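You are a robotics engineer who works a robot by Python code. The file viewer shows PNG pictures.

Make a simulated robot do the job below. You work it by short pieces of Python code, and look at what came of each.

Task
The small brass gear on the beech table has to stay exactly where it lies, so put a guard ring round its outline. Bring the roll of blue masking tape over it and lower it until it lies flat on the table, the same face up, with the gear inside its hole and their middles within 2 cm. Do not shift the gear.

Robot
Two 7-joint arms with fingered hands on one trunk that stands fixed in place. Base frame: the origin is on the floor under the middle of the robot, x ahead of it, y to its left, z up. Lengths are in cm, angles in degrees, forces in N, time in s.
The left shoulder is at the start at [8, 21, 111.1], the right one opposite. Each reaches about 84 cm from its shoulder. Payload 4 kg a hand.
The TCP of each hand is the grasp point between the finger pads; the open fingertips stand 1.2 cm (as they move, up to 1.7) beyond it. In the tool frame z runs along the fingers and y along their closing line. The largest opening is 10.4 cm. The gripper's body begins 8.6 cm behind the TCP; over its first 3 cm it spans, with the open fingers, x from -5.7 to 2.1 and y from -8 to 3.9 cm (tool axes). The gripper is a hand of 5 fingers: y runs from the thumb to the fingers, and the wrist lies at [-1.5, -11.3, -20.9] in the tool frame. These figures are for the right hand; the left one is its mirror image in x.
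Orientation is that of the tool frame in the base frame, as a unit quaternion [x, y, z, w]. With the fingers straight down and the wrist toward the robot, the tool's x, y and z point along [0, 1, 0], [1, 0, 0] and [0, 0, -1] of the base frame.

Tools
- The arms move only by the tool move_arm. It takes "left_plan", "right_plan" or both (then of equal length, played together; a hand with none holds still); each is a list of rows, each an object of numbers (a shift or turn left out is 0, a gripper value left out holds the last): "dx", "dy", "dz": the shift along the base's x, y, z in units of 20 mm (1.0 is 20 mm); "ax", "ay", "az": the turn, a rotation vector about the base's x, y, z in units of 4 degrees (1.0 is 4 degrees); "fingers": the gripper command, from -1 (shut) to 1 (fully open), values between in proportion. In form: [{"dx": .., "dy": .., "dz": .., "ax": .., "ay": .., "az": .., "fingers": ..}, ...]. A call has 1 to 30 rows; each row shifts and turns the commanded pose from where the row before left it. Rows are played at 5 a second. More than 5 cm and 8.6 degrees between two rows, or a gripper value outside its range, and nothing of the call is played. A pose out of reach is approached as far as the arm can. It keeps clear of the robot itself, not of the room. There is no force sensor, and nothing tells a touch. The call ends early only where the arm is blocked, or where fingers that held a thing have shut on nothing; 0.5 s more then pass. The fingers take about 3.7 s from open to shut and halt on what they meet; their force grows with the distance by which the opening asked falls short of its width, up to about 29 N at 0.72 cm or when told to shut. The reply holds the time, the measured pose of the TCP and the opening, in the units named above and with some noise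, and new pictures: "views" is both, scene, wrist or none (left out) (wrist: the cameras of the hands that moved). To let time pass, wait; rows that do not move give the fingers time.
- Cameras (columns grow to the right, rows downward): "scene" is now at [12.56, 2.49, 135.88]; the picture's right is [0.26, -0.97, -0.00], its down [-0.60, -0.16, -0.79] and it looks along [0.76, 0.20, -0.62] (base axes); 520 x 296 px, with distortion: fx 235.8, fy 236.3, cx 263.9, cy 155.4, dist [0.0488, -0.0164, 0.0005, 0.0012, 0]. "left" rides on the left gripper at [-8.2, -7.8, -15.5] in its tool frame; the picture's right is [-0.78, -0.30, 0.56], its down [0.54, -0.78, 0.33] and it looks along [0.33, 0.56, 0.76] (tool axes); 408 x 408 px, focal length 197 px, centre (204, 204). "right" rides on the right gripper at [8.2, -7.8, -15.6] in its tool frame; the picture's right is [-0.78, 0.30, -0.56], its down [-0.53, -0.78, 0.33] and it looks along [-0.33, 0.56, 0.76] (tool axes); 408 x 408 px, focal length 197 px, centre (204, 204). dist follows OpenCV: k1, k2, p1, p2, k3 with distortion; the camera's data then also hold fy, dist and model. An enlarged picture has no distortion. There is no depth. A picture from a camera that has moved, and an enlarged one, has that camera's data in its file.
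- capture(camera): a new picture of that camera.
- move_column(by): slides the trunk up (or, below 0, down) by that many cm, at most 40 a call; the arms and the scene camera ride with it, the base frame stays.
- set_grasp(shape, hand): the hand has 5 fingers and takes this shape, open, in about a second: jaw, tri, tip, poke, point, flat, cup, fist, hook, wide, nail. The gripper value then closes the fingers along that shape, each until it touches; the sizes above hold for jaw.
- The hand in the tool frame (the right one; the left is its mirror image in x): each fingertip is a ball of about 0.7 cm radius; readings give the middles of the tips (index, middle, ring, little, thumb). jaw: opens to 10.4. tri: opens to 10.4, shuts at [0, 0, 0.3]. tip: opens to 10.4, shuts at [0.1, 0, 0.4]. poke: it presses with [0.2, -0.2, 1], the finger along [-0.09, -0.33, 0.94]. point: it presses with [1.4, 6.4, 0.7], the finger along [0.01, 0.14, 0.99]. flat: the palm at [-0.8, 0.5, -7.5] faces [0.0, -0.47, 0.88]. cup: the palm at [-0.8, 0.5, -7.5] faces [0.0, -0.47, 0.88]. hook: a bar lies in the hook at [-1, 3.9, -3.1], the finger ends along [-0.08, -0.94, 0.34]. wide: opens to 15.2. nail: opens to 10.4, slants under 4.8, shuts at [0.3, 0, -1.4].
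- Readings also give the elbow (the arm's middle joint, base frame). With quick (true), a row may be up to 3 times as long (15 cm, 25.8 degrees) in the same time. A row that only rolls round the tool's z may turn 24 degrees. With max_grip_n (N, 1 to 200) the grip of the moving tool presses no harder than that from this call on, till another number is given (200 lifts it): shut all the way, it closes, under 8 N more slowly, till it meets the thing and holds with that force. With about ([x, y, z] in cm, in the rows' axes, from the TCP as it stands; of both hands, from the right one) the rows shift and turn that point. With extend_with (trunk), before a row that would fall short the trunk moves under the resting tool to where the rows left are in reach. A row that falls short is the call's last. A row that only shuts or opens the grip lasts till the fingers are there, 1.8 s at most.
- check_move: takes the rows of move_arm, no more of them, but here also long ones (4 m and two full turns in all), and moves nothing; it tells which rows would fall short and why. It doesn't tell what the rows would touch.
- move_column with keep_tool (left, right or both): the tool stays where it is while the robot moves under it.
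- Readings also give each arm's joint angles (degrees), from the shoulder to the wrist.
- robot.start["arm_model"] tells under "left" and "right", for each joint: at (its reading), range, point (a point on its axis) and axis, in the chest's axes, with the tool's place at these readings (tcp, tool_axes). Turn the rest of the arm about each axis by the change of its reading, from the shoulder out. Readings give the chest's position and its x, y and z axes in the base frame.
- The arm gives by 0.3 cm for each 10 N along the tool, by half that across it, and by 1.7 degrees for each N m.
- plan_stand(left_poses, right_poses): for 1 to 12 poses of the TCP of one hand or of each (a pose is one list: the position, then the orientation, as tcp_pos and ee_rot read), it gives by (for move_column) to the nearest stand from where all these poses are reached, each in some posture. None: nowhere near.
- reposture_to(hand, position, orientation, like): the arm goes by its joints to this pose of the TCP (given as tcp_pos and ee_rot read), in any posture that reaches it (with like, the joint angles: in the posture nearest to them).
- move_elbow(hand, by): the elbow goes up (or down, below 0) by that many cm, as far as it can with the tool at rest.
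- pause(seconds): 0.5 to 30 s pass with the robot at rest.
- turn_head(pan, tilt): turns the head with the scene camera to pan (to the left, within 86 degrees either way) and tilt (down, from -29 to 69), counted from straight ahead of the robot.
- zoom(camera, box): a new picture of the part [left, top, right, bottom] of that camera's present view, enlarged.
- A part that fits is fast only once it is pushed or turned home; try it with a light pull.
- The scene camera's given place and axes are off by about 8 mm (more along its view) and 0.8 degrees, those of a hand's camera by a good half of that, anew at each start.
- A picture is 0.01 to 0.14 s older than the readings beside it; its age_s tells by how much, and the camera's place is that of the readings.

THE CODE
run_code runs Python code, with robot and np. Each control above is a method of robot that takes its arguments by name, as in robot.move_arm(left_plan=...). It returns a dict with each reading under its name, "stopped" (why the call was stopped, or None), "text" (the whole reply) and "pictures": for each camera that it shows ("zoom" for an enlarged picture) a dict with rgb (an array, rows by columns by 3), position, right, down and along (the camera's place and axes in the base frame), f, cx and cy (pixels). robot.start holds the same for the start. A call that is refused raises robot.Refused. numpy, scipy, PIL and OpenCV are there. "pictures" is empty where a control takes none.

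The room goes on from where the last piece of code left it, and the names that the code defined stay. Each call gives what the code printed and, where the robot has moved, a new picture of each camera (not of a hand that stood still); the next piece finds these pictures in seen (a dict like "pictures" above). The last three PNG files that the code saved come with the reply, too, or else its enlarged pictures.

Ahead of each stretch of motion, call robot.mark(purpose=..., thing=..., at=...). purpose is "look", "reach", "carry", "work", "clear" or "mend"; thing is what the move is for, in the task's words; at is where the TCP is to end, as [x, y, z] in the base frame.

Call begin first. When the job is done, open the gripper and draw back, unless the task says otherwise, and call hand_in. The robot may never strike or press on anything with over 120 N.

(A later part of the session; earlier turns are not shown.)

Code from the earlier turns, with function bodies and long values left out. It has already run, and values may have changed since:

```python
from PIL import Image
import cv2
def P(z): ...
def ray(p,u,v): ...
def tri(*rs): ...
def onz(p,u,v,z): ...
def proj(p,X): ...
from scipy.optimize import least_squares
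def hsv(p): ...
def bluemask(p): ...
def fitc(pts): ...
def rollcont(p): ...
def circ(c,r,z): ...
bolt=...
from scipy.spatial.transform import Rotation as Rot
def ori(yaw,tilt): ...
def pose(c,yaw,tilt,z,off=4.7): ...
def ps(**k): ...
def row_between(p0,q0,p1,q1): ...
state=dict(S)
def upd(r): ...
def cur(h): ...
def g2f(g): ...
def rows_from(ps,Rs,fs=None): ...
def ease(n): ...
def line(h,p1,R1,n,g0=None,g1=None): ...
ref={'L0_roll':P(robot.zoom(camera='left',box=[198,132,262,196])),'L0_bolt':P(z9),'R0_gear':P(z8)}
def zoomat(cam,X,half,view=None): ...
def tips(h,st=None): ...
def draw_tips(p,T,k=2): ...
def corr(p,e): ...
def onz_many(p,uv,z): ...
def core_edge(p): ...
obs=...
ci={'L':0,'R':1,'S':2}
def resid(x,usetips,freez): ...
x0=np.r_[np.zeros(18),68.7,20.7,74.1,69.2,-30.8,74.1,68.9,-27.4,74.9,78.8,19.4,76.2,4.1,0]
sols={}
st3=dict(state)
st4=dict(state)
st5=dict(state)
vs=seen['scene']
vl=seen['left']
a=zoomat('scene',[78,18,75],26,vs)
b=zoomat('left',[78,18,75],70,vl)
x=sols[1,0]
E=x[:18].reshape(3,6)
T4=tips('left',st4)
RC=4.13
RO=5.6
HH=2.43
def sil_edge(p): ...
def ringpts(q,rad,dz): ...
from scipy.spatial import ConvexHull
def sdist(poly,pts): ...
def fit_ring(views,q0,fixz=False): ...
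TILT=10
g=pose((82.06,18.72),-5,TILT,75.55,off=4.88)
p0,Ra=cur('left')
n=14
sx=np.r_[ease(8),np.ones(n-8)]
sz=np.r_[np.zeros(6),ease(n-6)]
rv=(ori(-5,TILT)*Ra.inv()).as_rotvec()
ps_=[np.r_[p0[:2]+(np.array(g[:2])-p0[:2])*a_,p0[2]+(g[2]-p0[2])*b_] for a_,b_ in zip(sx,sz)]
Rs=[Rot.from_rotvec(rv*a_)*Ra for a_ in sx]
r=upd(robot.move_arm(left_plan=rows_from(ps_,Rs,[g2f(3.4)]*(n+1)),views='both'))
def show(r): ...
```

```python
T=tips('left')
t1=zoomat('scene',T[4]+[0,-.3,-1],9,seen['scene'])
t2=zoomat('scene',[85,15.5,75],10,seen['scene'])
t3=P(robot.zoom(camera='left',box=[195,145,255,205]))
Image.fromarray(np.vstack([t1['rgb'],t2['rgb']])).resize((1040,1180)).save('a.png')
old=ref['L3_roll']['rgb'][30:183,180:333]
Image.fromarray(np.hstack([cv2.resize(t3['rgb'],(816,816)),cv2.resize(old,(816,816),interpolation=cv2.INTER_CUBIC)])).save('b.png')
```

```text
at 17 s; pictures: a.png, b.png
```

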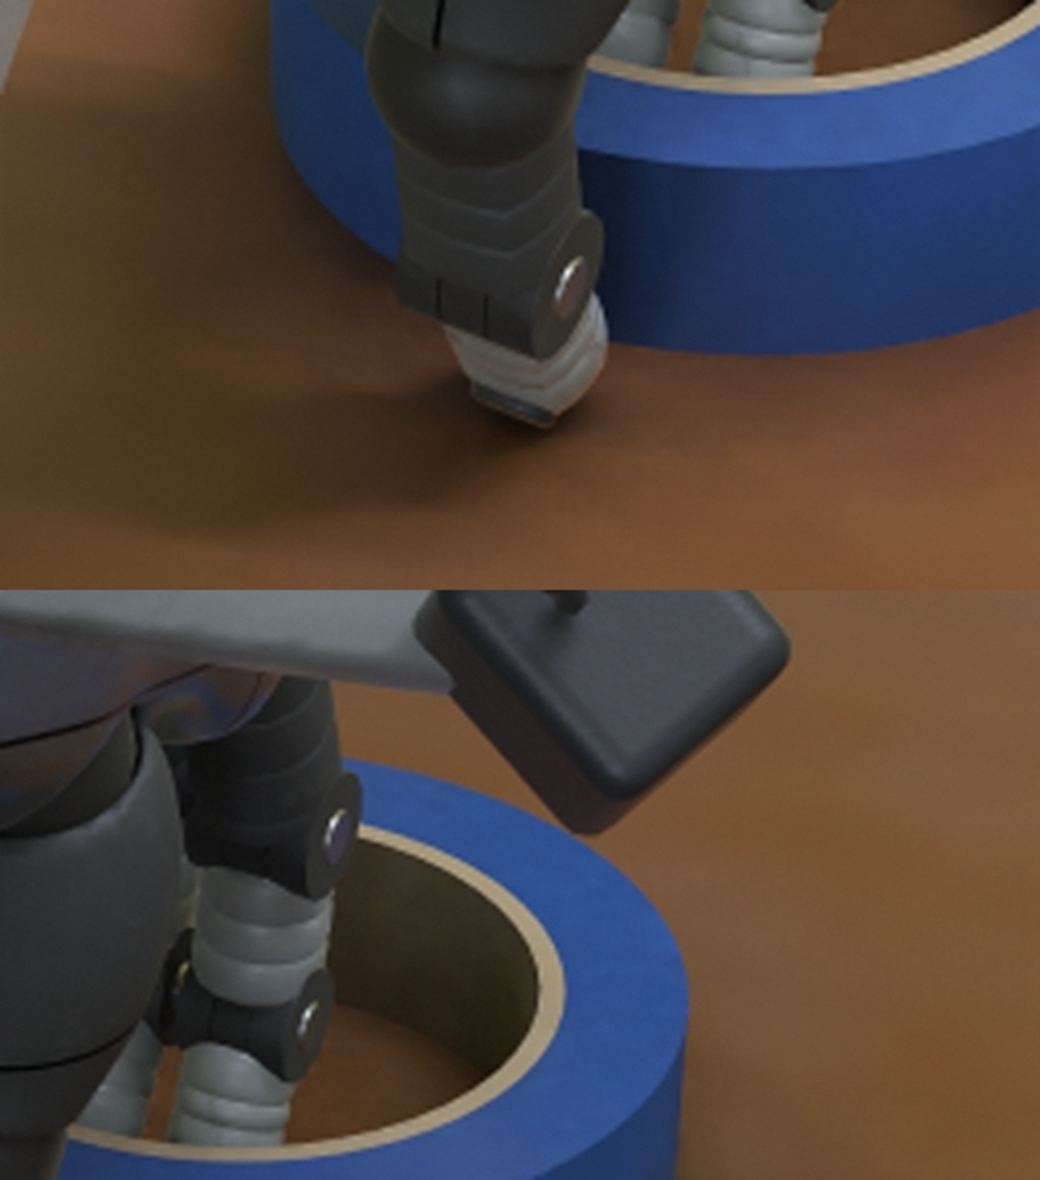

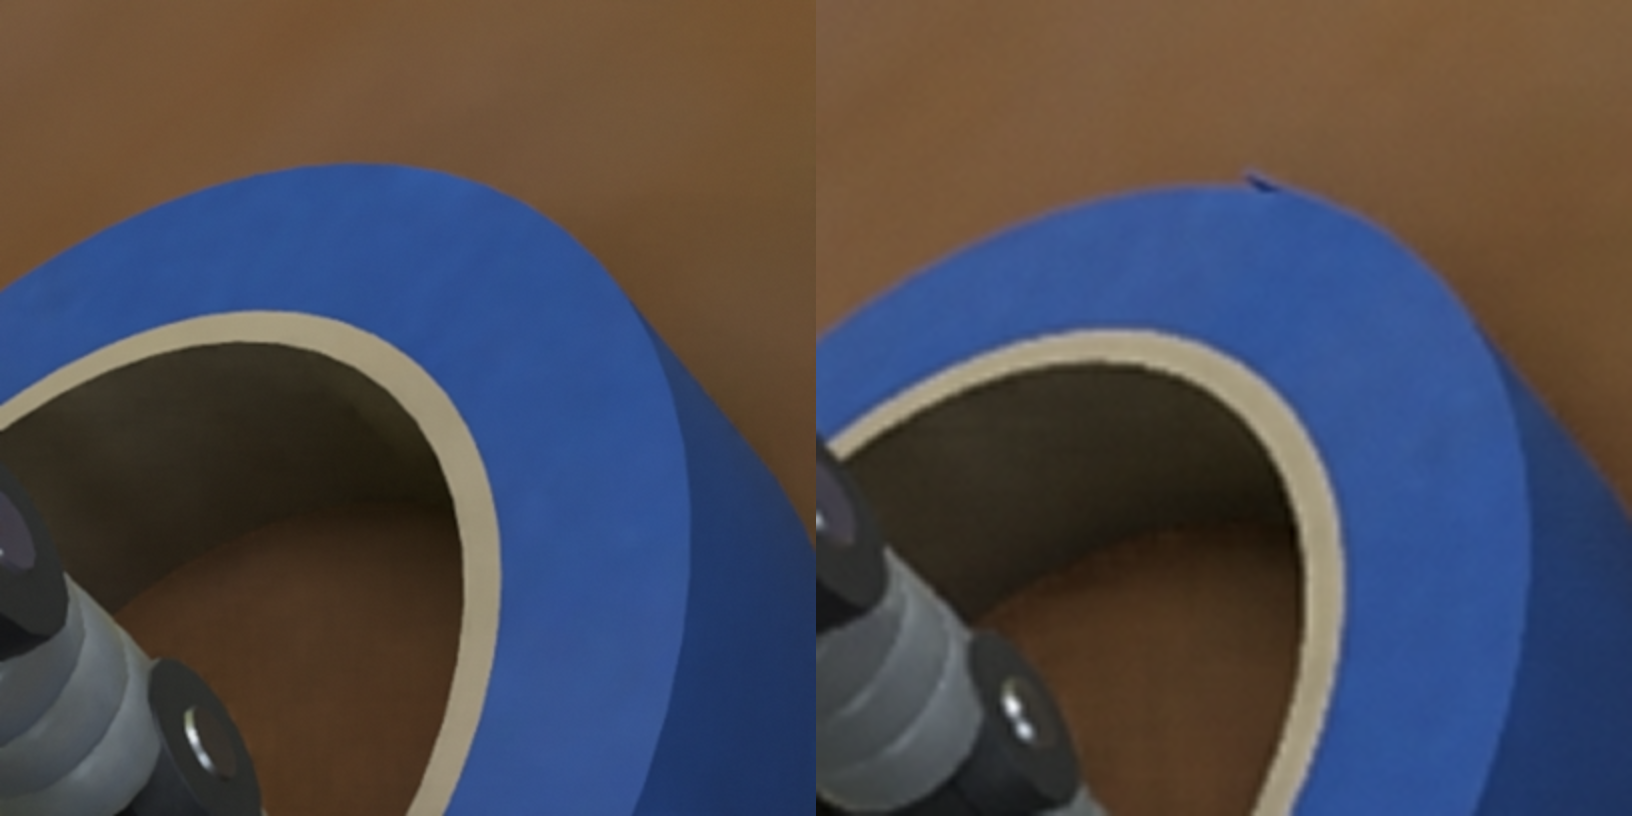

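```python
t4=P(robot.zoom(camera='left',box=[150,190,194,234]))
t5=P(robot.zoom(camera='left',box=[190,190,262,262]))
t6=zoomat('scene',[81,23,75.5],10,seen['scene'])
def enh(im,k=2): return cv2.resize((255*(im/255.)**0.6).astype(np.uint8),None,fx=k,fy=k,interpolation=cv2.INTER_CUBIC)
Image.fromarray(np.hstack([enh(t4['rgb']),enh(t5['rgb'])])).save('a.png')
Image.fromarray(np.vstack([enh(t6['rgb']),enh(a['rgb'])])).save('b.png')
im=enh(ref['L7_roll']['rgb'],3);q=corr(ref['L7_roll'],E[0])
for az in range(0,360,30):
    u,v=proj(q,np.array([82.24+5.9*np.cos(np.radians(az)),18.74+5.9*np.sin(np.radians(az)),76.54]))[0]*3
    cv2.putText(im,str(az),(int(u),int(v)),0,0.6,(255,255,0),1)
Image.fromarray(im).save('c.png')
v=onz(corr(ref['L3_roll'],E[0]),261,63,76.6)-[79.08,20.26,0];print(np.degrees(np.arctan2(v[1],v[0])))
```

```text
-57.97530397801052
at 17 s; pictures: a.png, b.png, c.png
```

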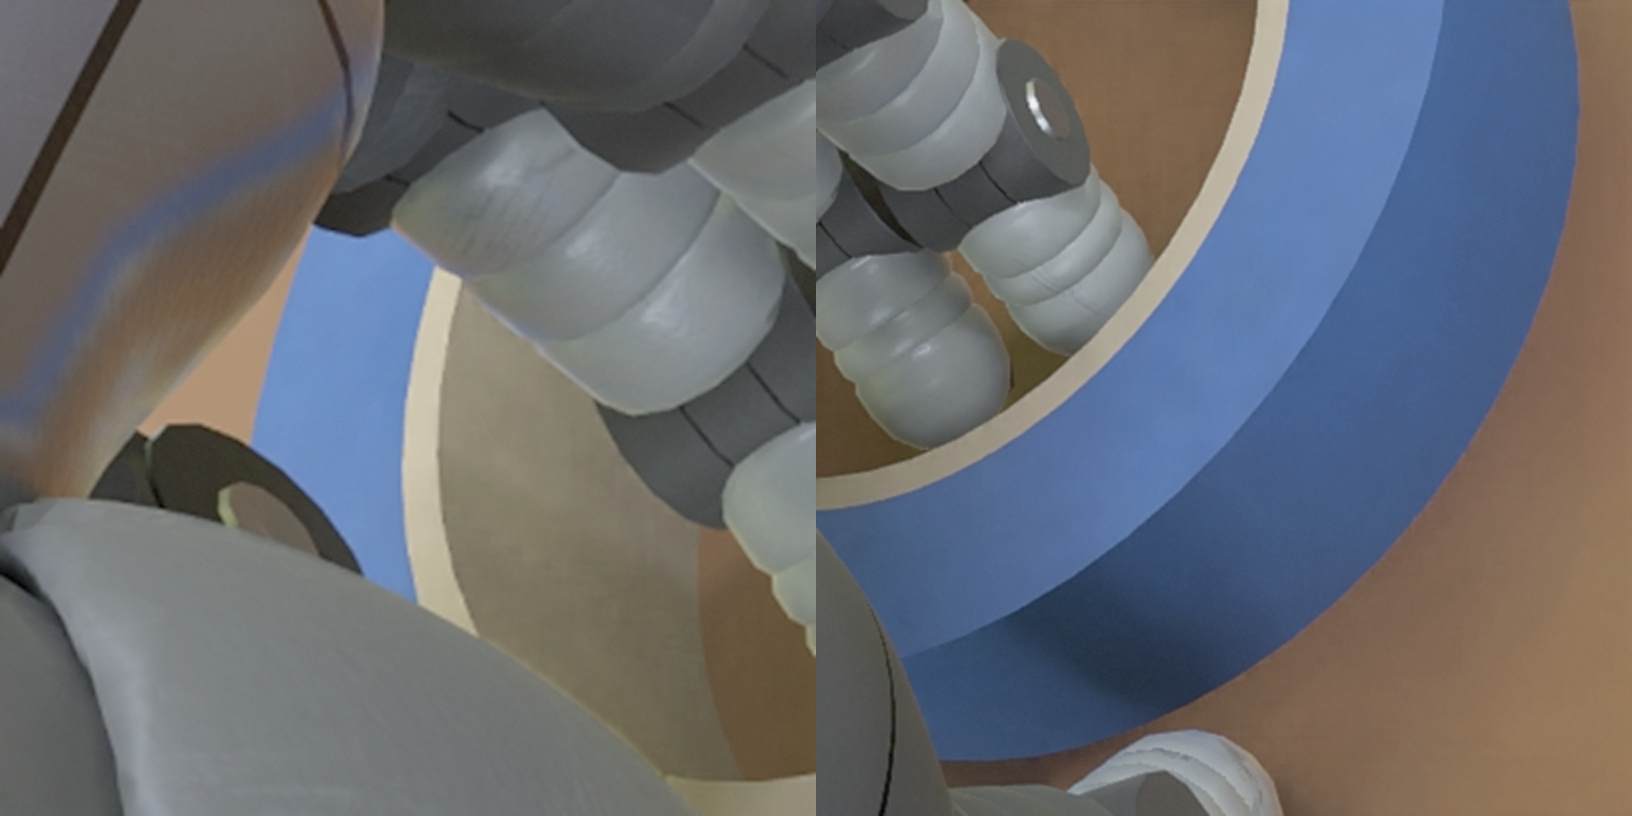

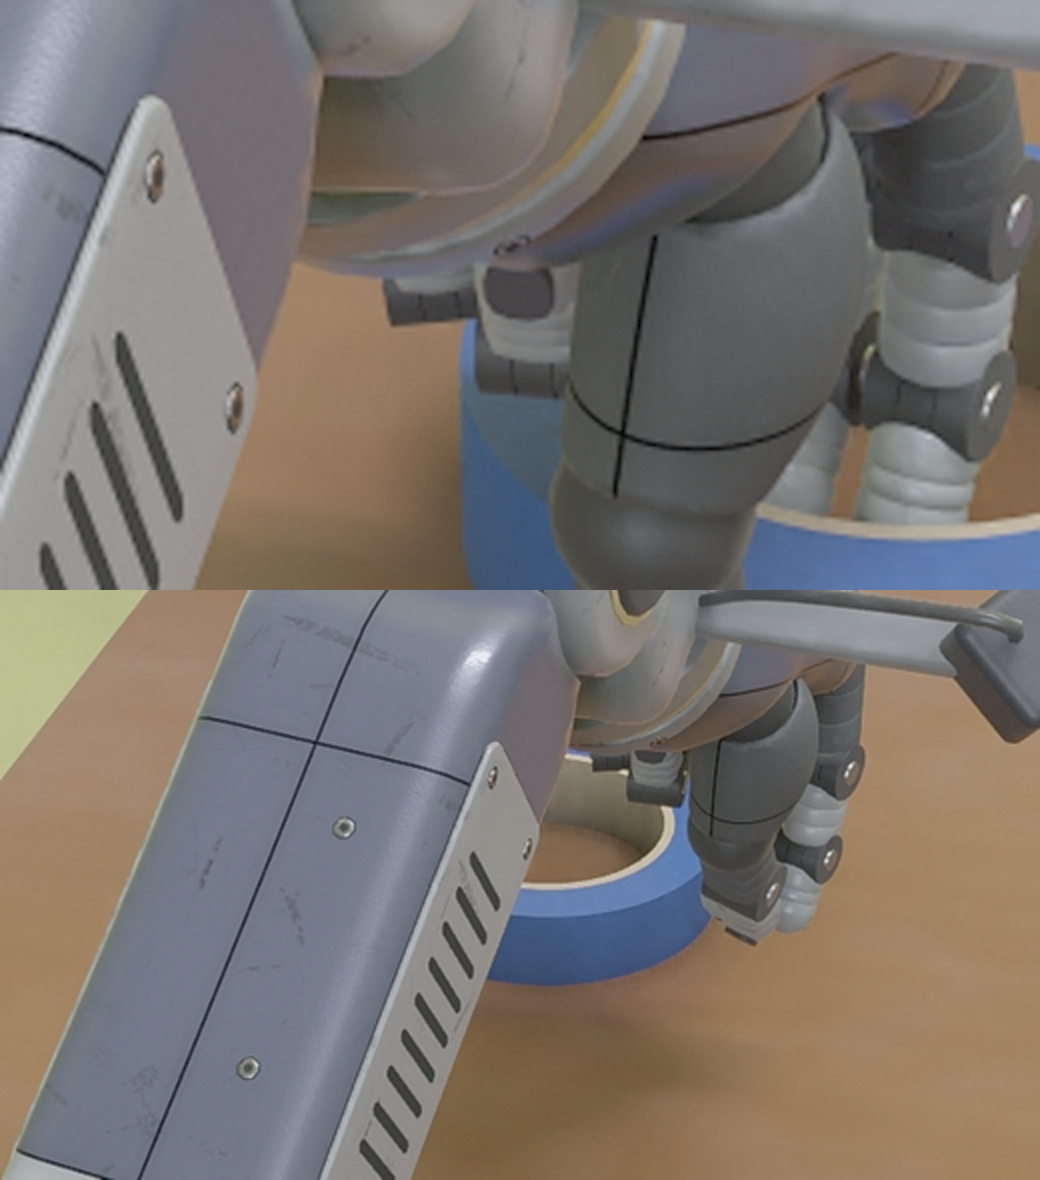

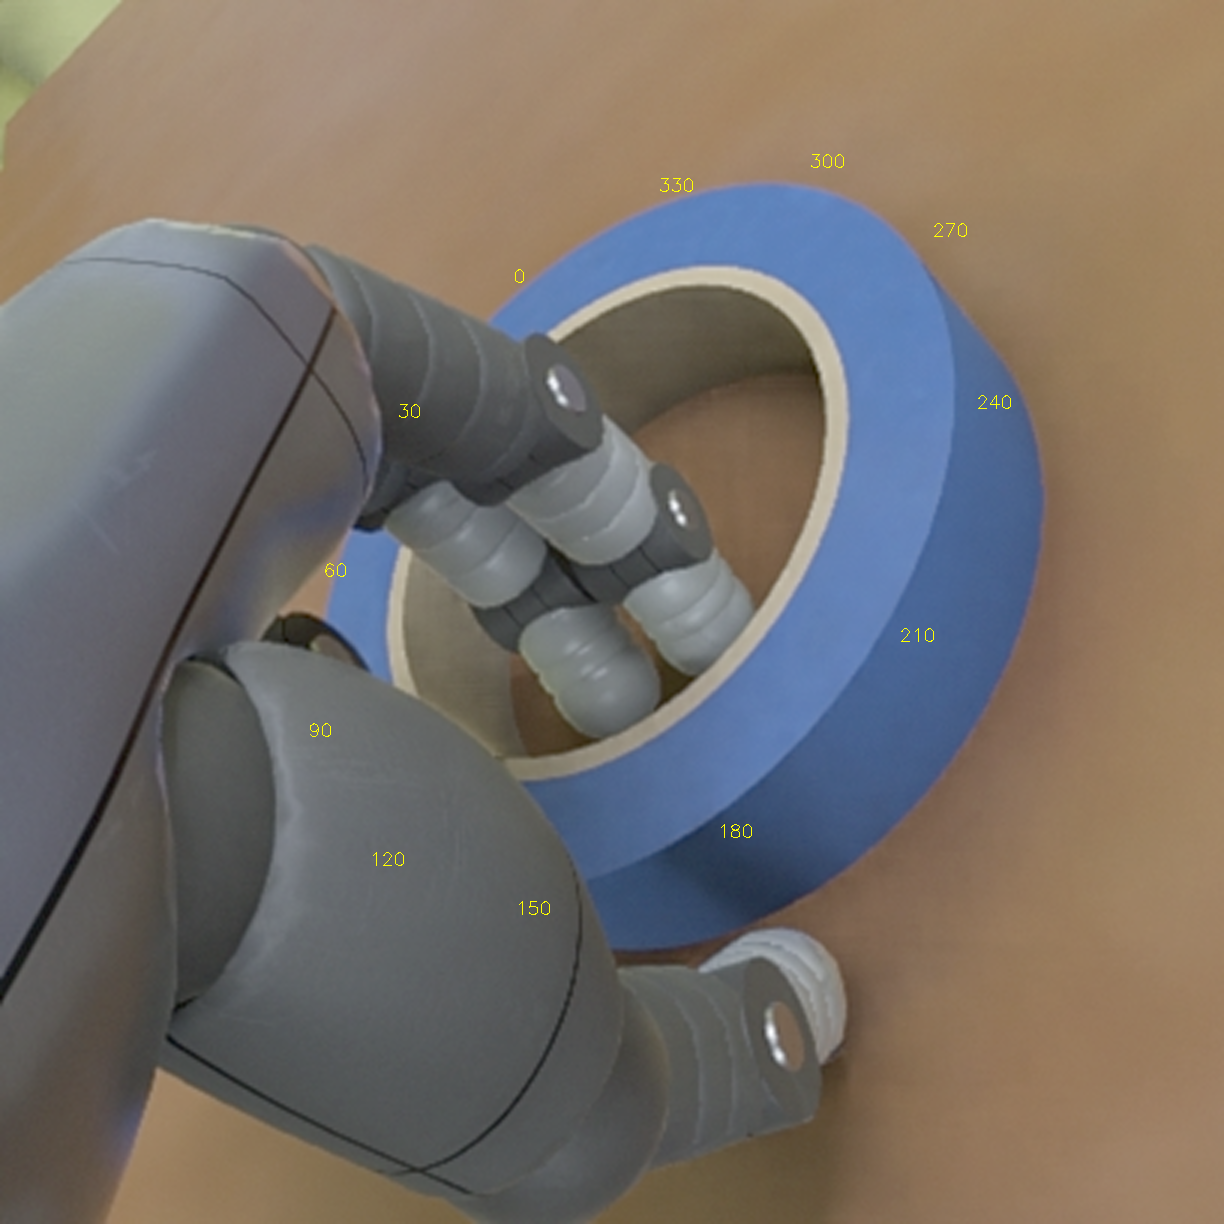

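```python
from scipy.ndimage import gaussian_filter, map_coordinates
def unwrap(p,q):
    az=np.radians(np.arange(360));rad=np.linspace(4.28,5.42,16)
    Rm=Rot.from_rotvec(np.radians([q[3],q[4],0]))
    X=np.stack([np.outer(rad,np.cos(az)),np.outer(rad,np.sin(az)),np.zeros((16,360))],-1).reshape(-1,3)
    uv=proj(p,q[:3]+Rm.apply(X));im=p['rgb'].astype(float)
    blue=((im[...,2]-im[...,0])>40).astype(np.uint8);blue=cv2.erode(blue,np.ones((5,5),np.uint8))
    val=map_coordinates(gaussian_filter(np.log(im.sum(2)+1),1),[uv[:,1],uv[:,0]],order=1).reshape(16,360)
    m=map_coordinates(blue,[uv[:,1],uv[:,0]],order=0).reshape(16,360).astype(float)
    f=lambda A,s:gaussian_filter(A,s,mode=('nearest','wrap'))
    hp=(f(val*m,(1,1.2))/(f(m,(1,1.2))+1e-6)-f(val*m,(4,10))/(f(m,(4,10))+1e-6))*m
    return hp,m
def U(n,c):
    p=corr(ref[n],E[ci[n[0]]]);q,_=fit_ring([p],[*c,0,0]);return unwrap(p,q)
U1=U('L1_roll',[79,20.3,76.6]);U2=U('L2_roll',[79,20.3,76.6]);U3=U('L3_roll',[79,20.3,76.6]);U0=U('L0_roll',[79,20.3,76.6]);U7=U('L7_roll',[82.2,18.7,76.6])
def match(A,B):
    out=[]
    for flip in (0,1):
        b_,mb=(B[0][:,::-1],B[1][:,::-1]) if flip else B
        cs=[]
        for s_ in range(360):
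            a_=np.roll(A[0],s_,1);m=np.roll(A[1],s_,1)*mb>0
            cs.append(np.corrcoef(a_[m],b_[m])[0,1])
        out.append((flip,int(np.argmax(cs)),round(max(cs),2)))
    return out
Uref=((U0[0]+U1[0]+U2[0])/np.maximum(1,U0[1]+U1[1]+U2[1]),np.minimum(1,U0[1]+U1[1]+U2[1]))
print(match(U1,U2),match(Uref,U3),match(Uref,U7))
Image.fromarray(np.clip(128+np.vstack([U0[0],U1[0],U2[0],U3[0],U7[0]])*6000,0,255).astype(np.uint8)).resize((1440,320)).save('a.png')
```

```text
[(0, 0, np.float64(0.4)), (1, 204, np.float64(0.41))] [(0, 1, np.float64(0.47)), (1, 115, np.float64(0.27))] [(0, 84, np.float64(0.46)), (1, 119, np.float64(0.36))]
at 17 s; pictures: a.png
```

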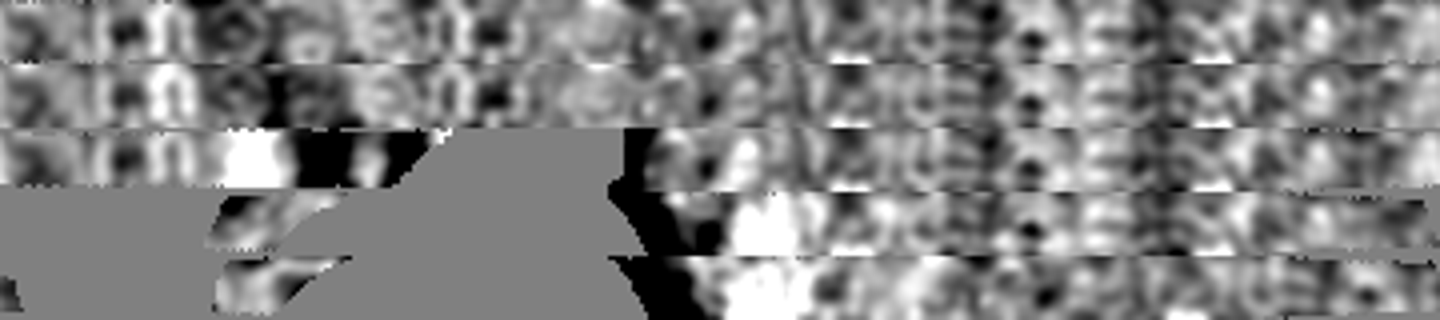

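```python
robot.mark(purpose='mend',thing='roll of blue masking tape',at=[77.35,19.25,75.45])
r=upd(robot.move_arm(left_plan=[dict(dy=-0.03,dz=-0.04,fingers=g2f(2.8)),dict(dz=-0.075,fingers=g2f(2.3)),dict(fingers=-1)],max_grip_n=7,views='both'))
show(r)
st8=dict(state)
ref['L8_roll']=zoomat('left',[80.7,18.6,75.5],80,r['pictures']['left'])
ref['S8_roll']=zoomat('scene',[79,18.6,75],22,r['pictures']['scene'])
print(fit_ring([corr(ref['L8_roll'],E[0])],[82,18.7,76.6,0,0]));print(tips('left'))
print(robot.capture(camera='left')['text'])
```

```text
{'stopped': None, 'time_s': 18.9, 'left_tcp_pos': [77.34, 19.29, 75.37], 'left_ee_rot': [0.735, 0.673, 0.059, 0.063], 'left_finger_gap': 2.16, 'left_fingertips': [[-0.83, 1.7, 0.44], [0.92, 1.71, 0.32], [2.42, -0.56, -6.43], [3.58, -0.56, -6.93], [-0.22, -1.38, 0.21]], 'left_joint angles': [1.8, 68.1, -1.6, 43.1, 6.2, -64.2, -5.9]}
(array([82.2 , 18.8 , 76.49, -0.09,  0.14]), np.float64(0.33051950521445406))
[[79.01 18.31 75.23]
 [79.15 20.05 75.35]
 [75.9  21.83 81.61]
 [75.92 23.   82.11]
 [76.   19.19 74.93]]
taken
at 19 s; pictures: scene, left, 122_zoom.png, 123_zoom.png
```

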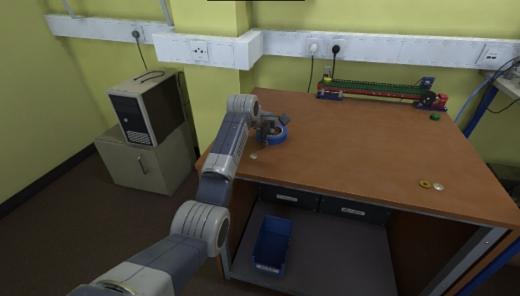

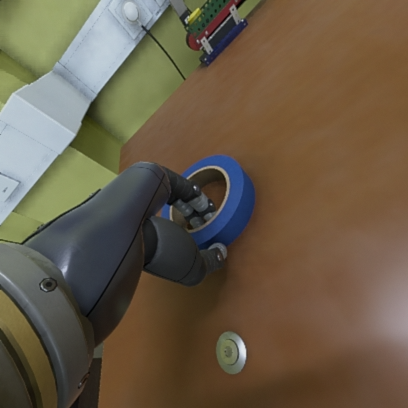

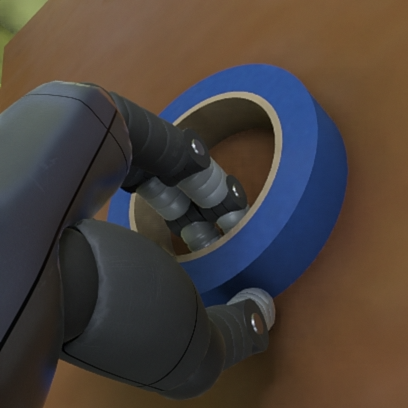

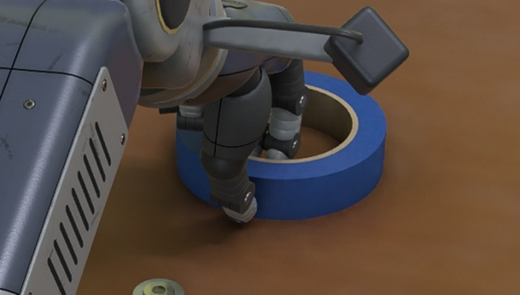

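```python
tgt=pose((68.9,-29.25),-33,TILT,75.4,off=4.88)
robot.mark(purpose='carry',thing='roll of blue masking tape',at=tgt[:3])
r=upd(robot.move_arm(left_plan=[dict(dz=0.05),dict(dz=0.1),dict(dz=0.15),dict(dz=0.15),dict(dz=0.1)],views='both'))
show(r)
def inhand(tag,r=None):
    v=r['pictures']['left'] if r and 'left' in r['pictures'] else None
    p0,Ra=cur('left');c=p0+Ra.apply([0,5,-0.25])
    ref['L%s_roll'%tag]=P(robot.zoom(camera='left',box=[130,130,290,290]))
    q,m=fit_ring([corr(ref['L%s_roll'%tag],E[0])],[*c,0,0])
    print('ring',q,round(m,2),'in tool',Ra.inv().apply(q[:3]-p0));return q
print(Rot.from_quat(st8['left_ee_rot']).inv().apply(np.array([82.2,18.8,76.49])-st8['left_tcp_pos']))
q=inhand('9',r)
ref['S9_roll']=zoomat('scene',[79,18.6,76],22,r['pictures']['scene'])
```

```text
{'stopped': None, 'time_s': 20.2, 'left_tcp_pos': [77.27, 19.22, 76.5], 'left_ee_rot': [0.735, 0.673, 0.059, 0.063], 'left_finger_gap': 2.04, 'left_fingertips': [[-0.83, 1.7, 0.44], [0.91, 1.65, 0.43], [2.47, -0.41, -6.57], [3.7, -0.58, -7.07], [-0.12, -1.29, 0.26]], 'left_joint angles': [1.7, 69.2, -1.6, 43.1, 6.1, -65.4, -5.7]}
[-0.06  5.   -0.26]
ring [82.16 19.   77.2  -1.08  3.52] 0.32 in tool [0.21 4.94 0.15]
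at 20 s; pictures: scene, left, 127_zoom.png, 128_zoom.png
```

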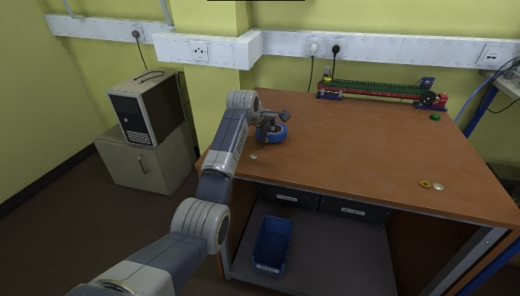

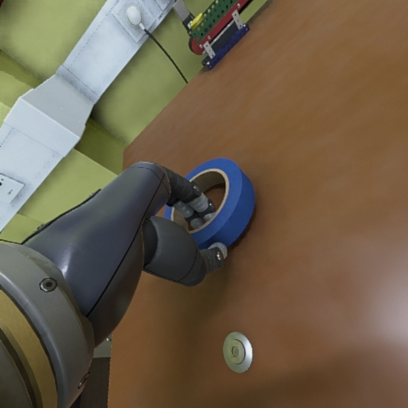

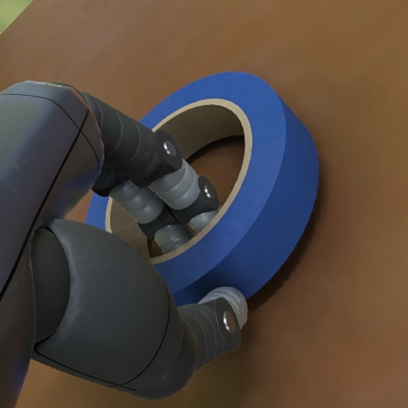

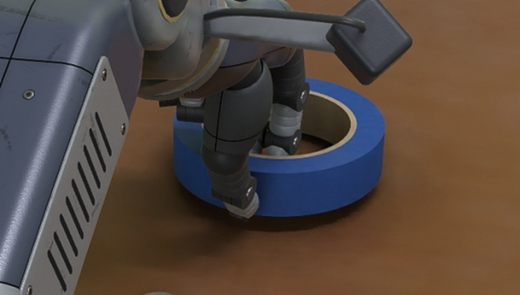

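```python
r=upd(robot.pause(seconds=2));show(r)
q=inhand('10')
```

```text
{'stopped': None, 'time_s': 22.2, 'left_tcp_pos': [77.28, 19.22, 76.49], 'left_ee_rot': [0.735, 0.673, 0.059, 0.063], 'left_finger_gap': 1.7, 'left_fingertips': [[-0.9, 1.57, 0.31], [0.77, 1.63, 0.42], [2.47, -0.41, -6.57], [3.7, -0.58, -7.07], [-0.15, -1.41, 0.33]], 'left_joint angles': [1.7, 69.2, -1.6, 43.1, 6.1, -65.4, -5.7]}
ring [82.09 18.88 77.3  -0.26  1.22] 0.34 in tool [0.09 4.89 0.03]
at 22 s; pictures: scene, left, 131_zoom.png
```

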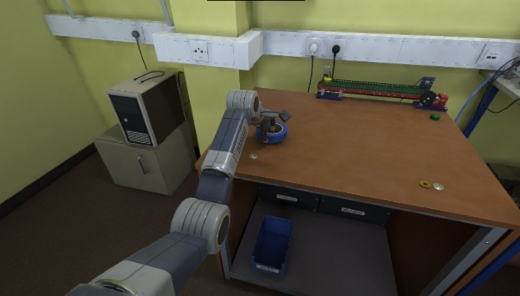

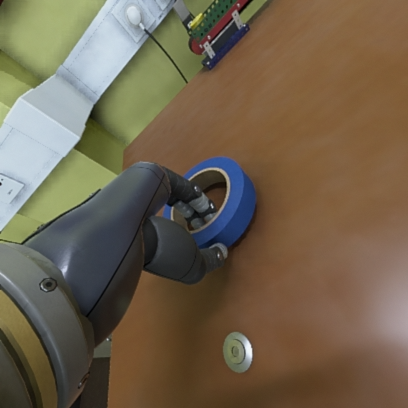

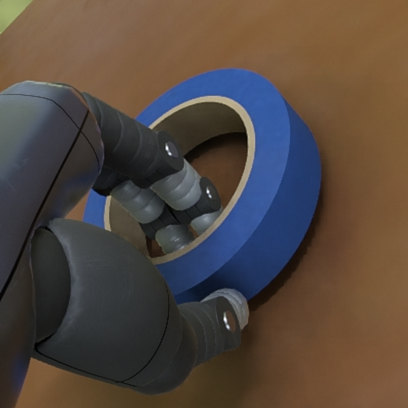

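```python
robot.mark(purpose='carry',thing='roll of blue masking tape',at=tgt[:3])
m=pose((72.5,-16),-25.5,TILT,78.0,off=4.88)
p0,Ra=cur('left');n=18;s=ease(n);rv=(ori(-25.5,TILT)*Ra.inv()).as_rotvec()
sz=0.4*np.r_[ease(4),np.ones(n-4)]+0.6*s
ps_=[np.r_[p0[:2]+(np.array(m[:2])-p0[:2])*a_,p0[2]+(m[2]-p0[2])*b_] for a_,b_ in zip(s,sz)]
r=upd(robot.move_arm(left_plan=rows_from(ps_,[Rot.from_rotvec(rv*a_)*Ra for a_ in s]),views='both'))
show(r);st11=dict(state)
q=inhand('11')
vr=robot.capture(camera='right')['pictures']['right']
ref['L11_gear']=zoomat('left',[68.9,-30,74.2],30,r['pictures']['left'])
ref['R11_roll']=zoomat('right',q[:3]-[1,0,1],50,vr)
```

```text
{'stopped': None, 'time_s': 26.2, 'left_tcp_pos': [68.04, -13.98, 77.94], 'left_ee_rot': [0.843, 0.531, 0.044, 0.075], 'left_finger_gap': 1.86, 'left_fingertips': [[-0.74, 1.67, 0.47], [0.77, 1.63, 0.42], [2.47, -0.41, -6.57], [3.7, -0.58, -7.07], [-0.07, -1.31, 0.23]], 'left_joint angles': [-26.5, 71.0, -9.1, 43.1, 3.4, -66.7, 7.8]}
ring [ 72.51 -16.01  78.82   0.91   3.15] 0.38 in tool [ 0.1   4.99 -0.02]
at 26 s; pictures: scene, left, 134_zoom.png, 136_zoom.png, 137_zoom.png
```

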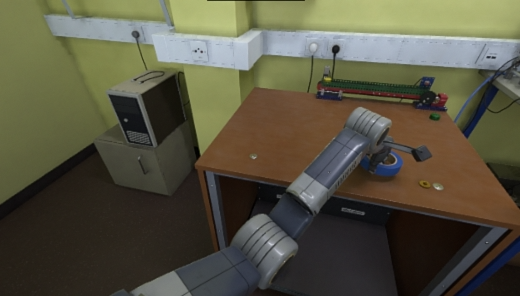

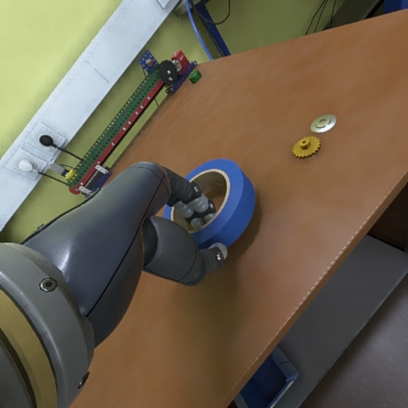

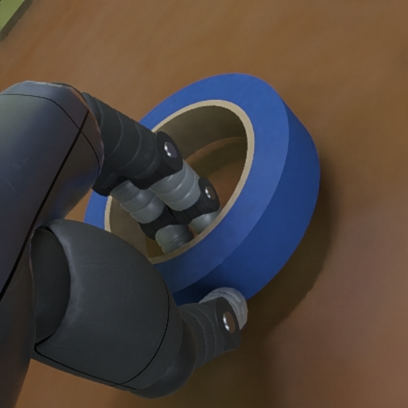

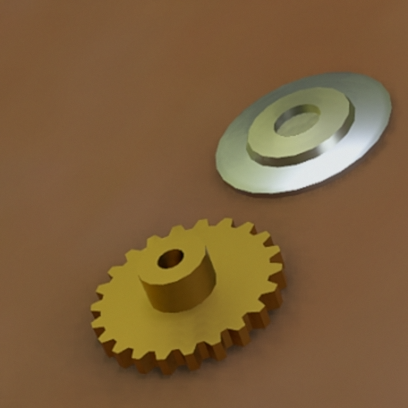

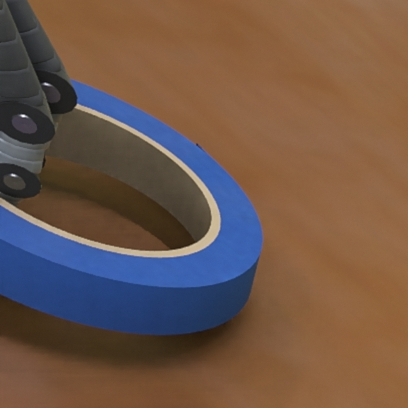

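```python
obs+= [('L11_gear',2,170.5,259),('L11_gear',1,297,120)]
for ut,fz in ((0,0),(1,1),(1,0)):
    s=least_squares(resid,x0,args=(ut,fz));x=s.x;sols[ut,fz]=x
    print(ut,fz,'chi2',2*s.cost);print(x[:18].reshape(3,6));print(x[18:27].reshape(3,3),x[27:])
E=x[:18].reshape(3,6);LM=x[18:27].reshape(3,3);ZT=x[29]-HH;RC=x[30]
print('table',ZT)
p=corr(ref['L11_gear'],E[0])
print('L hub',onz(p,170.5,259,LM[2,2]),'L bolt',onz(p,297,120,LM[1,2]))
print('bolt rim',fitc([onz(p,u,v,ZT+0.03) for u,v in [(216,160),(224,130),(255,100),(300,78),(345,71),(378,80),(392,102),(384,132),(352,166),(305,189),(262,196),(228,185)]]))
print('gear rim',fitc([onz(p,u,v,ZT+0.4) for u,v in [(91,323),(97,288),(128,253),(176,227),(226,219),(268,233),(283,266),(263,306),(217,341),(163,358),(117,352)]]))
p=corr(ref['R0_gear'],E[1])
print('R bolt',fitc([onz(p,u,v,ZT+0.03) for u,v in bolt]))
print('R gear',fitc([onz(p,u,v,ZT+0.4) for u,v in [(144,106),(174,116),(197,141),(205,173),(194,205),(169,223),(140,223),(115,206),(97,175),(97,141),(117,115)]]))
print('ring L',fit_ring([corr(ref['L11_roll'],E[0])],q),'R',fit_ring([corr(ref['R11_roll'],E[1])],q),'both',fit_ring([corr(ref['L11_roll'],E[0]),corr(ref['R11_roll'],E[1])],q))
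p=corr(ref['L1_roll'],E[0])
print('hole',fitc([onz(p,u,v,x[29]) for u,v in [(114,210),(213,111),(313,215),(220,313)]]))
```

```text
0 0 chi2 20.2518109831536
[[-0.44  0.46  0.19 -0.14 -0.4  -0.27]
 [ 0.29  0.03  0.07 -0.46 -0.15  0.03]
 [-1.03 -0.29 -1.49  0.39  0.41 -0.14]]
[[ 68.73  21.57  74.05]
 [ 68.98 -31.12  74.05]
 [ 68.66 -27.74  74.77]] [78.71 20.31 76.16  4.12  0.  ]
1 1 chi2 31.97395228538223
[[-0.51  0.18  0.18 -0.14 -0.44 -0.15]
 [ 0.43  0.3   0.02 -0.14 -0.04  0.24]
 [-1.15 -0.39 -1.59  0.48  0.55 -0.12]]
[[ 68.93  21.52  74.21]
 [ 69.08 -31.25  74.21]
 [ 68.76 -27.87  74.94]] [78.91 20.25 76.34  4.13  0.44]
1 0 chi2 35.53477958172535
[[-0.74  0.03  0.14 -0.11 -0.43 -0.14]
 [ 0.71  0.19 -0.05 -0.05 -0.14  0.24]
 [-1.19 -0.61 -1.71  0.53  0.57 -0.13]]
[[ 69.07  21.59  74.46]
 [ 69.22 -31.24  74.45]
 [ 68.89 -27.85  75.2 ]] [79.05 20.31 76.59  4.13  0.  ]
table 74.1564724096678
L hub [ 68.9  -27.84  75.2 ] L bolt [ 69.23 -31.25  74.45]
bolt rim (array([ 69.23, -31.24,   1.27]), np.float64(0.015223468644550726))
gear rim (array([ 68.87, -27.81,   1.38]), np.float64(0.013523142842237624))
R bolt (array([ 69.17, -31.26,   1.25]), np.float64(0.018534329361091978))
R gear (array([ 68.87, -27.87,   1.37]), np.float64(0.01107502854541294))
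ring L (array([ 72.53, -16.01,  78.81,   0.84,   3.13]), np.float64(0.3808482228637473)) R (array([ 72.15, -16.45,  79.49,   1.38,   4.01]), np.float64(0.37268841005452913)) both (array([ 72.63, -16.02,  78.92,   1.86,   2.75]), np.float64(0.9446157530823598))
hole (array([79.02, 20.29,  3.78]), np.float64(0.009514332669197397))
at 26 s; pictures: none, as the robot has not moved
```

```python
G=np.array([68.88,-27.83]);B=np.array([69.22,-31.24]);C=G+1.35*(B-G)/np.linalg.norm(B-G)
R1=ori(-25.5,12.5);off=R1.apply([0.1,4.97,0.0])
end=np.r_[C-off[:2],76.3];print(C,end,off)
p0,Ra=cur('left');n=15
sx=np.r_[ease(10),np.ones(n-10)];up=np.r_[ease(3),np.ones(n-3)];dn=np.r_[np.zeros(9),ease(n-9)]
rv=(R1*Ra.inv()).as_rotvec();sr=np.r_[ease(6),np.ones(n-6)]
ps_=[np.r_[p0[:2]+(end[:2]-p0[:2])*a_,p0[2]+(78.3-p0[2])*b_+(end[2]-78.3)*c_] for a_,b_,c_ in zip(sx,up,dn)]
rows=rows_from(ps_,[Rot.from_rotvec(rv*a_)*Ra for a_ in sr])
chk=robot.check_move(left_plan=rows+[dict(dz=-0.5),dict(dx=0.15,dy=-0.15)])['text'];print(chk)
if chk.startswith('every row'):
    robot.mark(purpose='carry',thing='roll of blue masking tape',at=[float(end[0]),float(end[1]),75.45])
    r=upd(robot.move_arm(left_plan=rows,views='both'));show(r);st12=dict(state)
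    q=inhand('12')
    ref['R12_roll']=zoomat('right',[68.5,-29,75.5],52,vr)
    ref['S12_roll']=zoomat('scene',[68.5,-29,75.5],26,r['pictures']['scene'])
    print(tips('left'))
```

```text
[ 69.01 -29.17] [ 64.59 -27.17  76.3 ] [ 4.42 -2.    1.08]
every row is in reach
left fingertips at the last pose, as now bent (base frame): [[66.1, -28.9, 75.3], [66.8, -27.4, 75.3], [64.3, -24.4, 81.7], [64.7, -23.2, 82.2], [63.8, -27.0, 74.9]]
{'stopped': None, 'time_s': 30.2, 'left_tcp_pos': [64.67, -27.19, 76.44], 'left_ee_rot': [0.841, 0.53, 0.06, 0.091], 'left_finger_gap': 1.85, 'left_fingertips': [[-0.74, 1.67, 0.47], [0.77, 1.63, 0.42], [2.47, -0.41, -6.57], [3.7, -0.58, -7.07], [-0.06, -1.42, 0.2]], 'left_joint angles': [-40.8, 81.0, -13.7, 18.5, -5.3, -52.4, 24.6]}
ring [ 69.21 -29.19  77.39   0.4    0.59] 0.34 in tool [0.16 5.04 0.15]
[[ 65.91 -28.6   76.34]
 [ 66.52 -27.22  76.39]
 [ 64.08 -24.2   82.78]
 [ 64.36 -22.97  83.23]
 [ 63.43 -26.66  75.94]]
at 30 s; pictures: scene, left, 141_zoom.png, 142_zoom.png, 143_zoom.png
```

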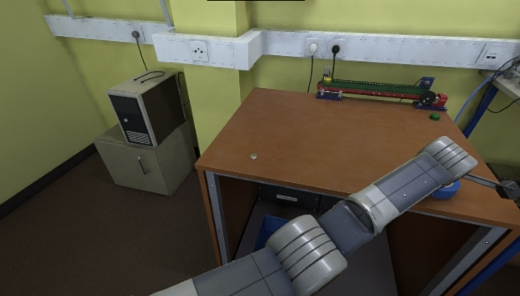

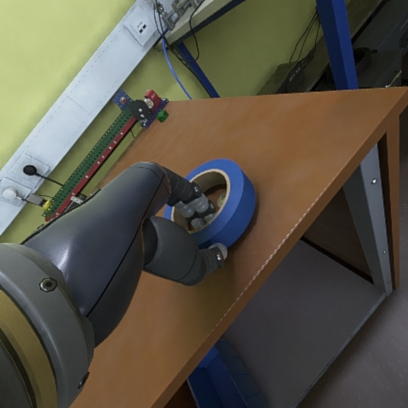

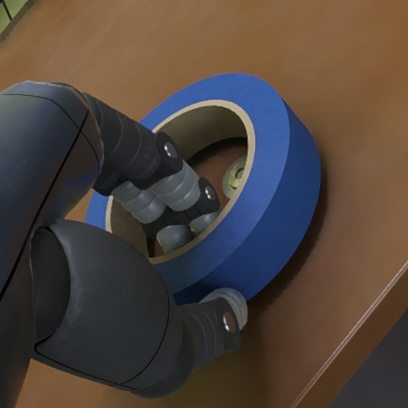

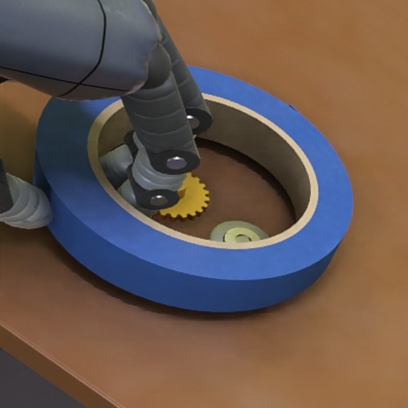

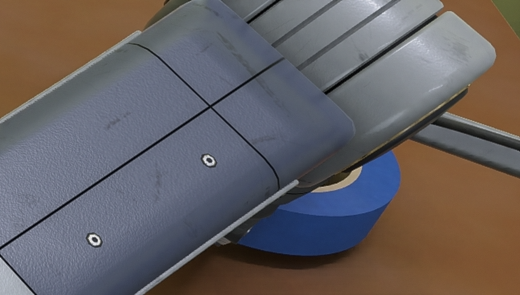

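```python
pl=corr(ref['L12_roll'],E[0]);pr=corr(ref['R12_roll'],E[1])
print('L',fit_ring([pl],q),'R',fit_ring([pr],q),'both',fit_ring([pl,pr],q))
print('R fixed z',fit_ring([pr],q,True))
print('bolt L',onz(pl,240,174,LM[1,2]),'bolt R',onz(pr,241,239,LM[1,2]))
def ov(p,k=2):
    im=cv2.resize(p['rgb'].astype(np.uint8),None,fx=k,fy=k,interpolation=cv2.INTER_CUBIC)
    for X,col in ((circ(G,1.38,ZT+.4),(255,0,0)),(circ(B,1.27,ZT),(0,255,0)),(circ(q[:2],3.78,ZT),(255,255,255)),(ringpts(q,RC,0),(255,255,0))):
        cv2.polylines(im,[(proj(p,X)*k).round().astype(np.int32)],True,col,1)
    return im
Image.fromarray(np.hstack([ov(pl),ov(pr)])).save('a.png')
```

```text
L (array([ 69.21, -29.19,  77.39,   0.4 ,   0.59]), np.float64(0.3374040811156718)) R (array([ 69.13, -29.18,  77.55,   0.81,   0.91]), np.float64(0.3444199577923541)) both (array([ 69.17, -29.16,  77.47,   0.91,   0.67]), np.float64(0.49395283068309936))
R fixed z (array([ 69.25, -29.12,  77.39,   0.4 ,   0.59]), np.float64(0.4074132955197314))
bolt L [ 69.26 -31.24  74.45] bolt R [ 69.26 -31.16  74.45]
at 30 s; pictures: a.png
```

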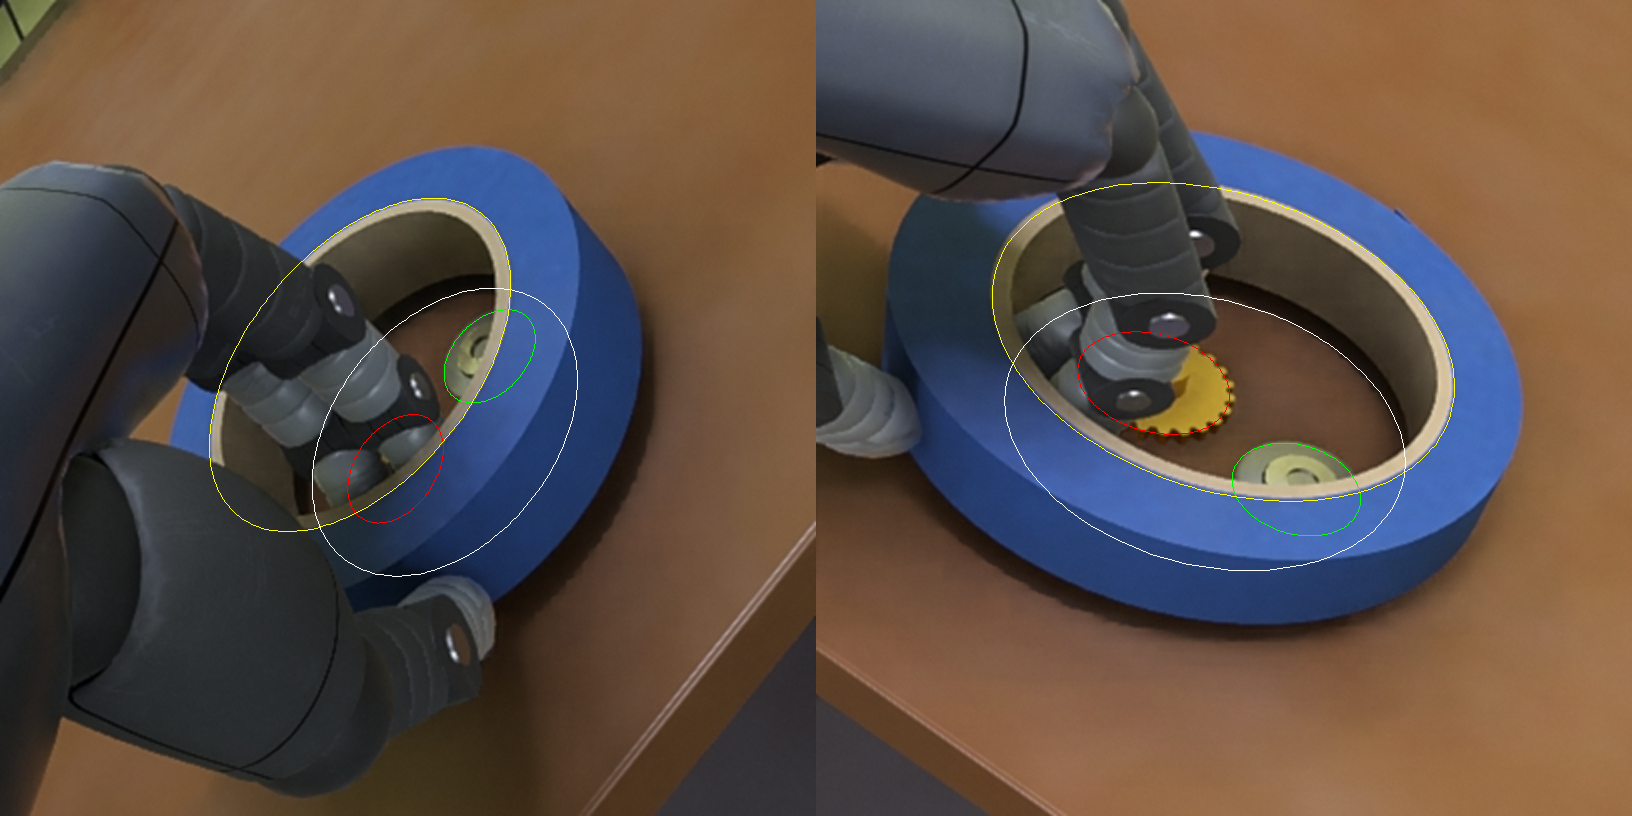

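```python
robot.mark(purpose='carry',thing='roll of blue masking tape',at=[64.47,-27.19,75.52])
r=upd(robot.move_arm(left_plan=[dict(dx=-0.04,dz=-0.08),dict(dx=-0.04,dz=-0.13),dict(dx=-0.02,dz=-0.12),dict(dz=-0.08),dict(dz=-0.05)],views='wrist'));show(r)
q=inhand('13')
ref['R13_roll']=zoomat('right',[68.5,-29,75.5],52,vr)
pl=corr(ref['L13_roll'],E[0]);pr=corr(ref['R13_roll'],E[1])
print('R',fit_ring([pr],q),'both',fit_ring([pl,pr],q));print(tips('left'))
```

```text
{'stopped': None, 'time_s': 31.4, 'left_tcp_pos': [64.49, -27.14, 75.54], 'left_ee_rot': [0.841, 0.53, 0.059, 0.091], 'left_finger_gap': 1.91, 'left_fingertips': [[-0.74, 1.67, 0.47], [0.84, 1.52, 0.24], [2.47, -0.41, -6.57], [3.7, -0.58, -7.07], [-0.22, -1.42, 0.23]], 'left_joint angles': [-40.7, 79.5, -13.8, 19.8, -5.6, -52.3, 25.1]}
ring [ 68.8  -29.13  76.56  -0.08  -0.44] 0.34 in tool [0.06 4.86 0.03]
R (array([ 68.82, -29.  ,  76.87,   0.52,  -0.05]), np.float64(0.35193510290409336)) both (array([ 68.88, -28.97,  76.77,   1.  ,  -0.11]), np.float64(0.7990777755098719))
[[ 65.73 -28.55  75.44]
 [ 66.24 -27.04  75.64]
 [ 63.91 -24.14  81.87]
 [ 64.19 -22.92  82.33]
 [ 63.19 -26.76  75.01]]
at 31 s; pictures: scene, left, 146_zoom.png, 147_zoom.png
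```

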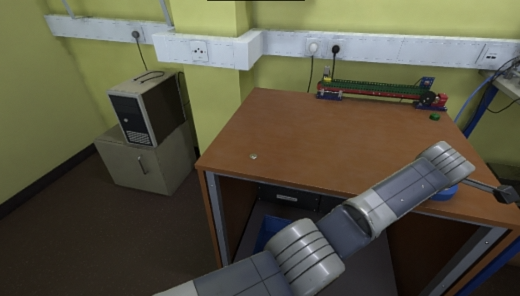

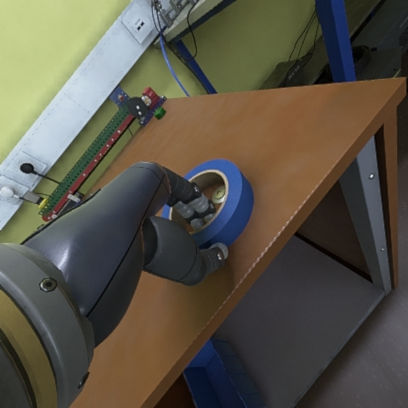

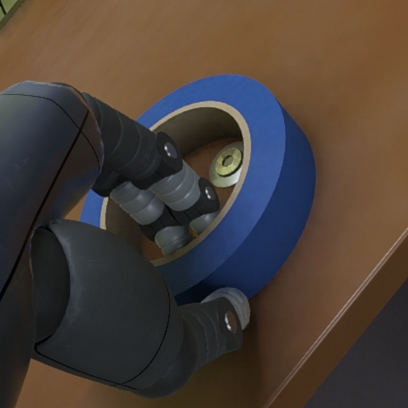

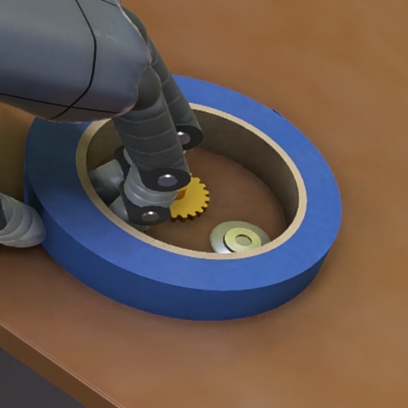

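```python
robot.mark(purpose='clear',thing='roll of blue masking tape',at=[64.5,-27.15,75.55])
r=upd(robot.move_arm(left_plan=[dict(fingers=g2f(3.0))],views='wrist'));show(r)
q=inhand('14')
ref['R14_roll']=zoomat('right',[68.5,-29,75.5],52,vr)
T=tips('left');print(T,np.linalg.norm(T[:,:2]-q[:2],axis=1))
```

```text
{'stopped': None, 'time_s': 32.4, 'left_tcp_pos': [64.49, -27.21, 75.43], 'left_ee_rot': [0.841, 0.53, 0.06, 0.092], 'left_finger_gap': 2.83, 'left_fingertips': [[-0.83, 2.21, 0.38], [0.77, 2.12, 0.44], [2.47, -0.41, -6.57], [3.7, -0.58, -7.07], [-0.25, -1.81, 0.16]], 'left_joint angles': [-40.7, 79.3, -13.8, 20.1, -5.6, -52.4, 25.1]}
ring [ 68.8  -29.16  76.52  -0.32   0.12] 0.37 in tool [ 0.1   4.86 -0.03]
[[ 66.15 -28.92  75.54]
 [ 66.78 -27.45  75.47]
 [ 63.89 -24.21  81.76]
 [ 64.17 -22.98  82.22]
 [ 62.82 -26.69  74.88]] [2.66 2.65 6.97 7.72 6.47]
at 32 s; pictures: scene, left, 150_zoom.png, 151_zoom.png
```

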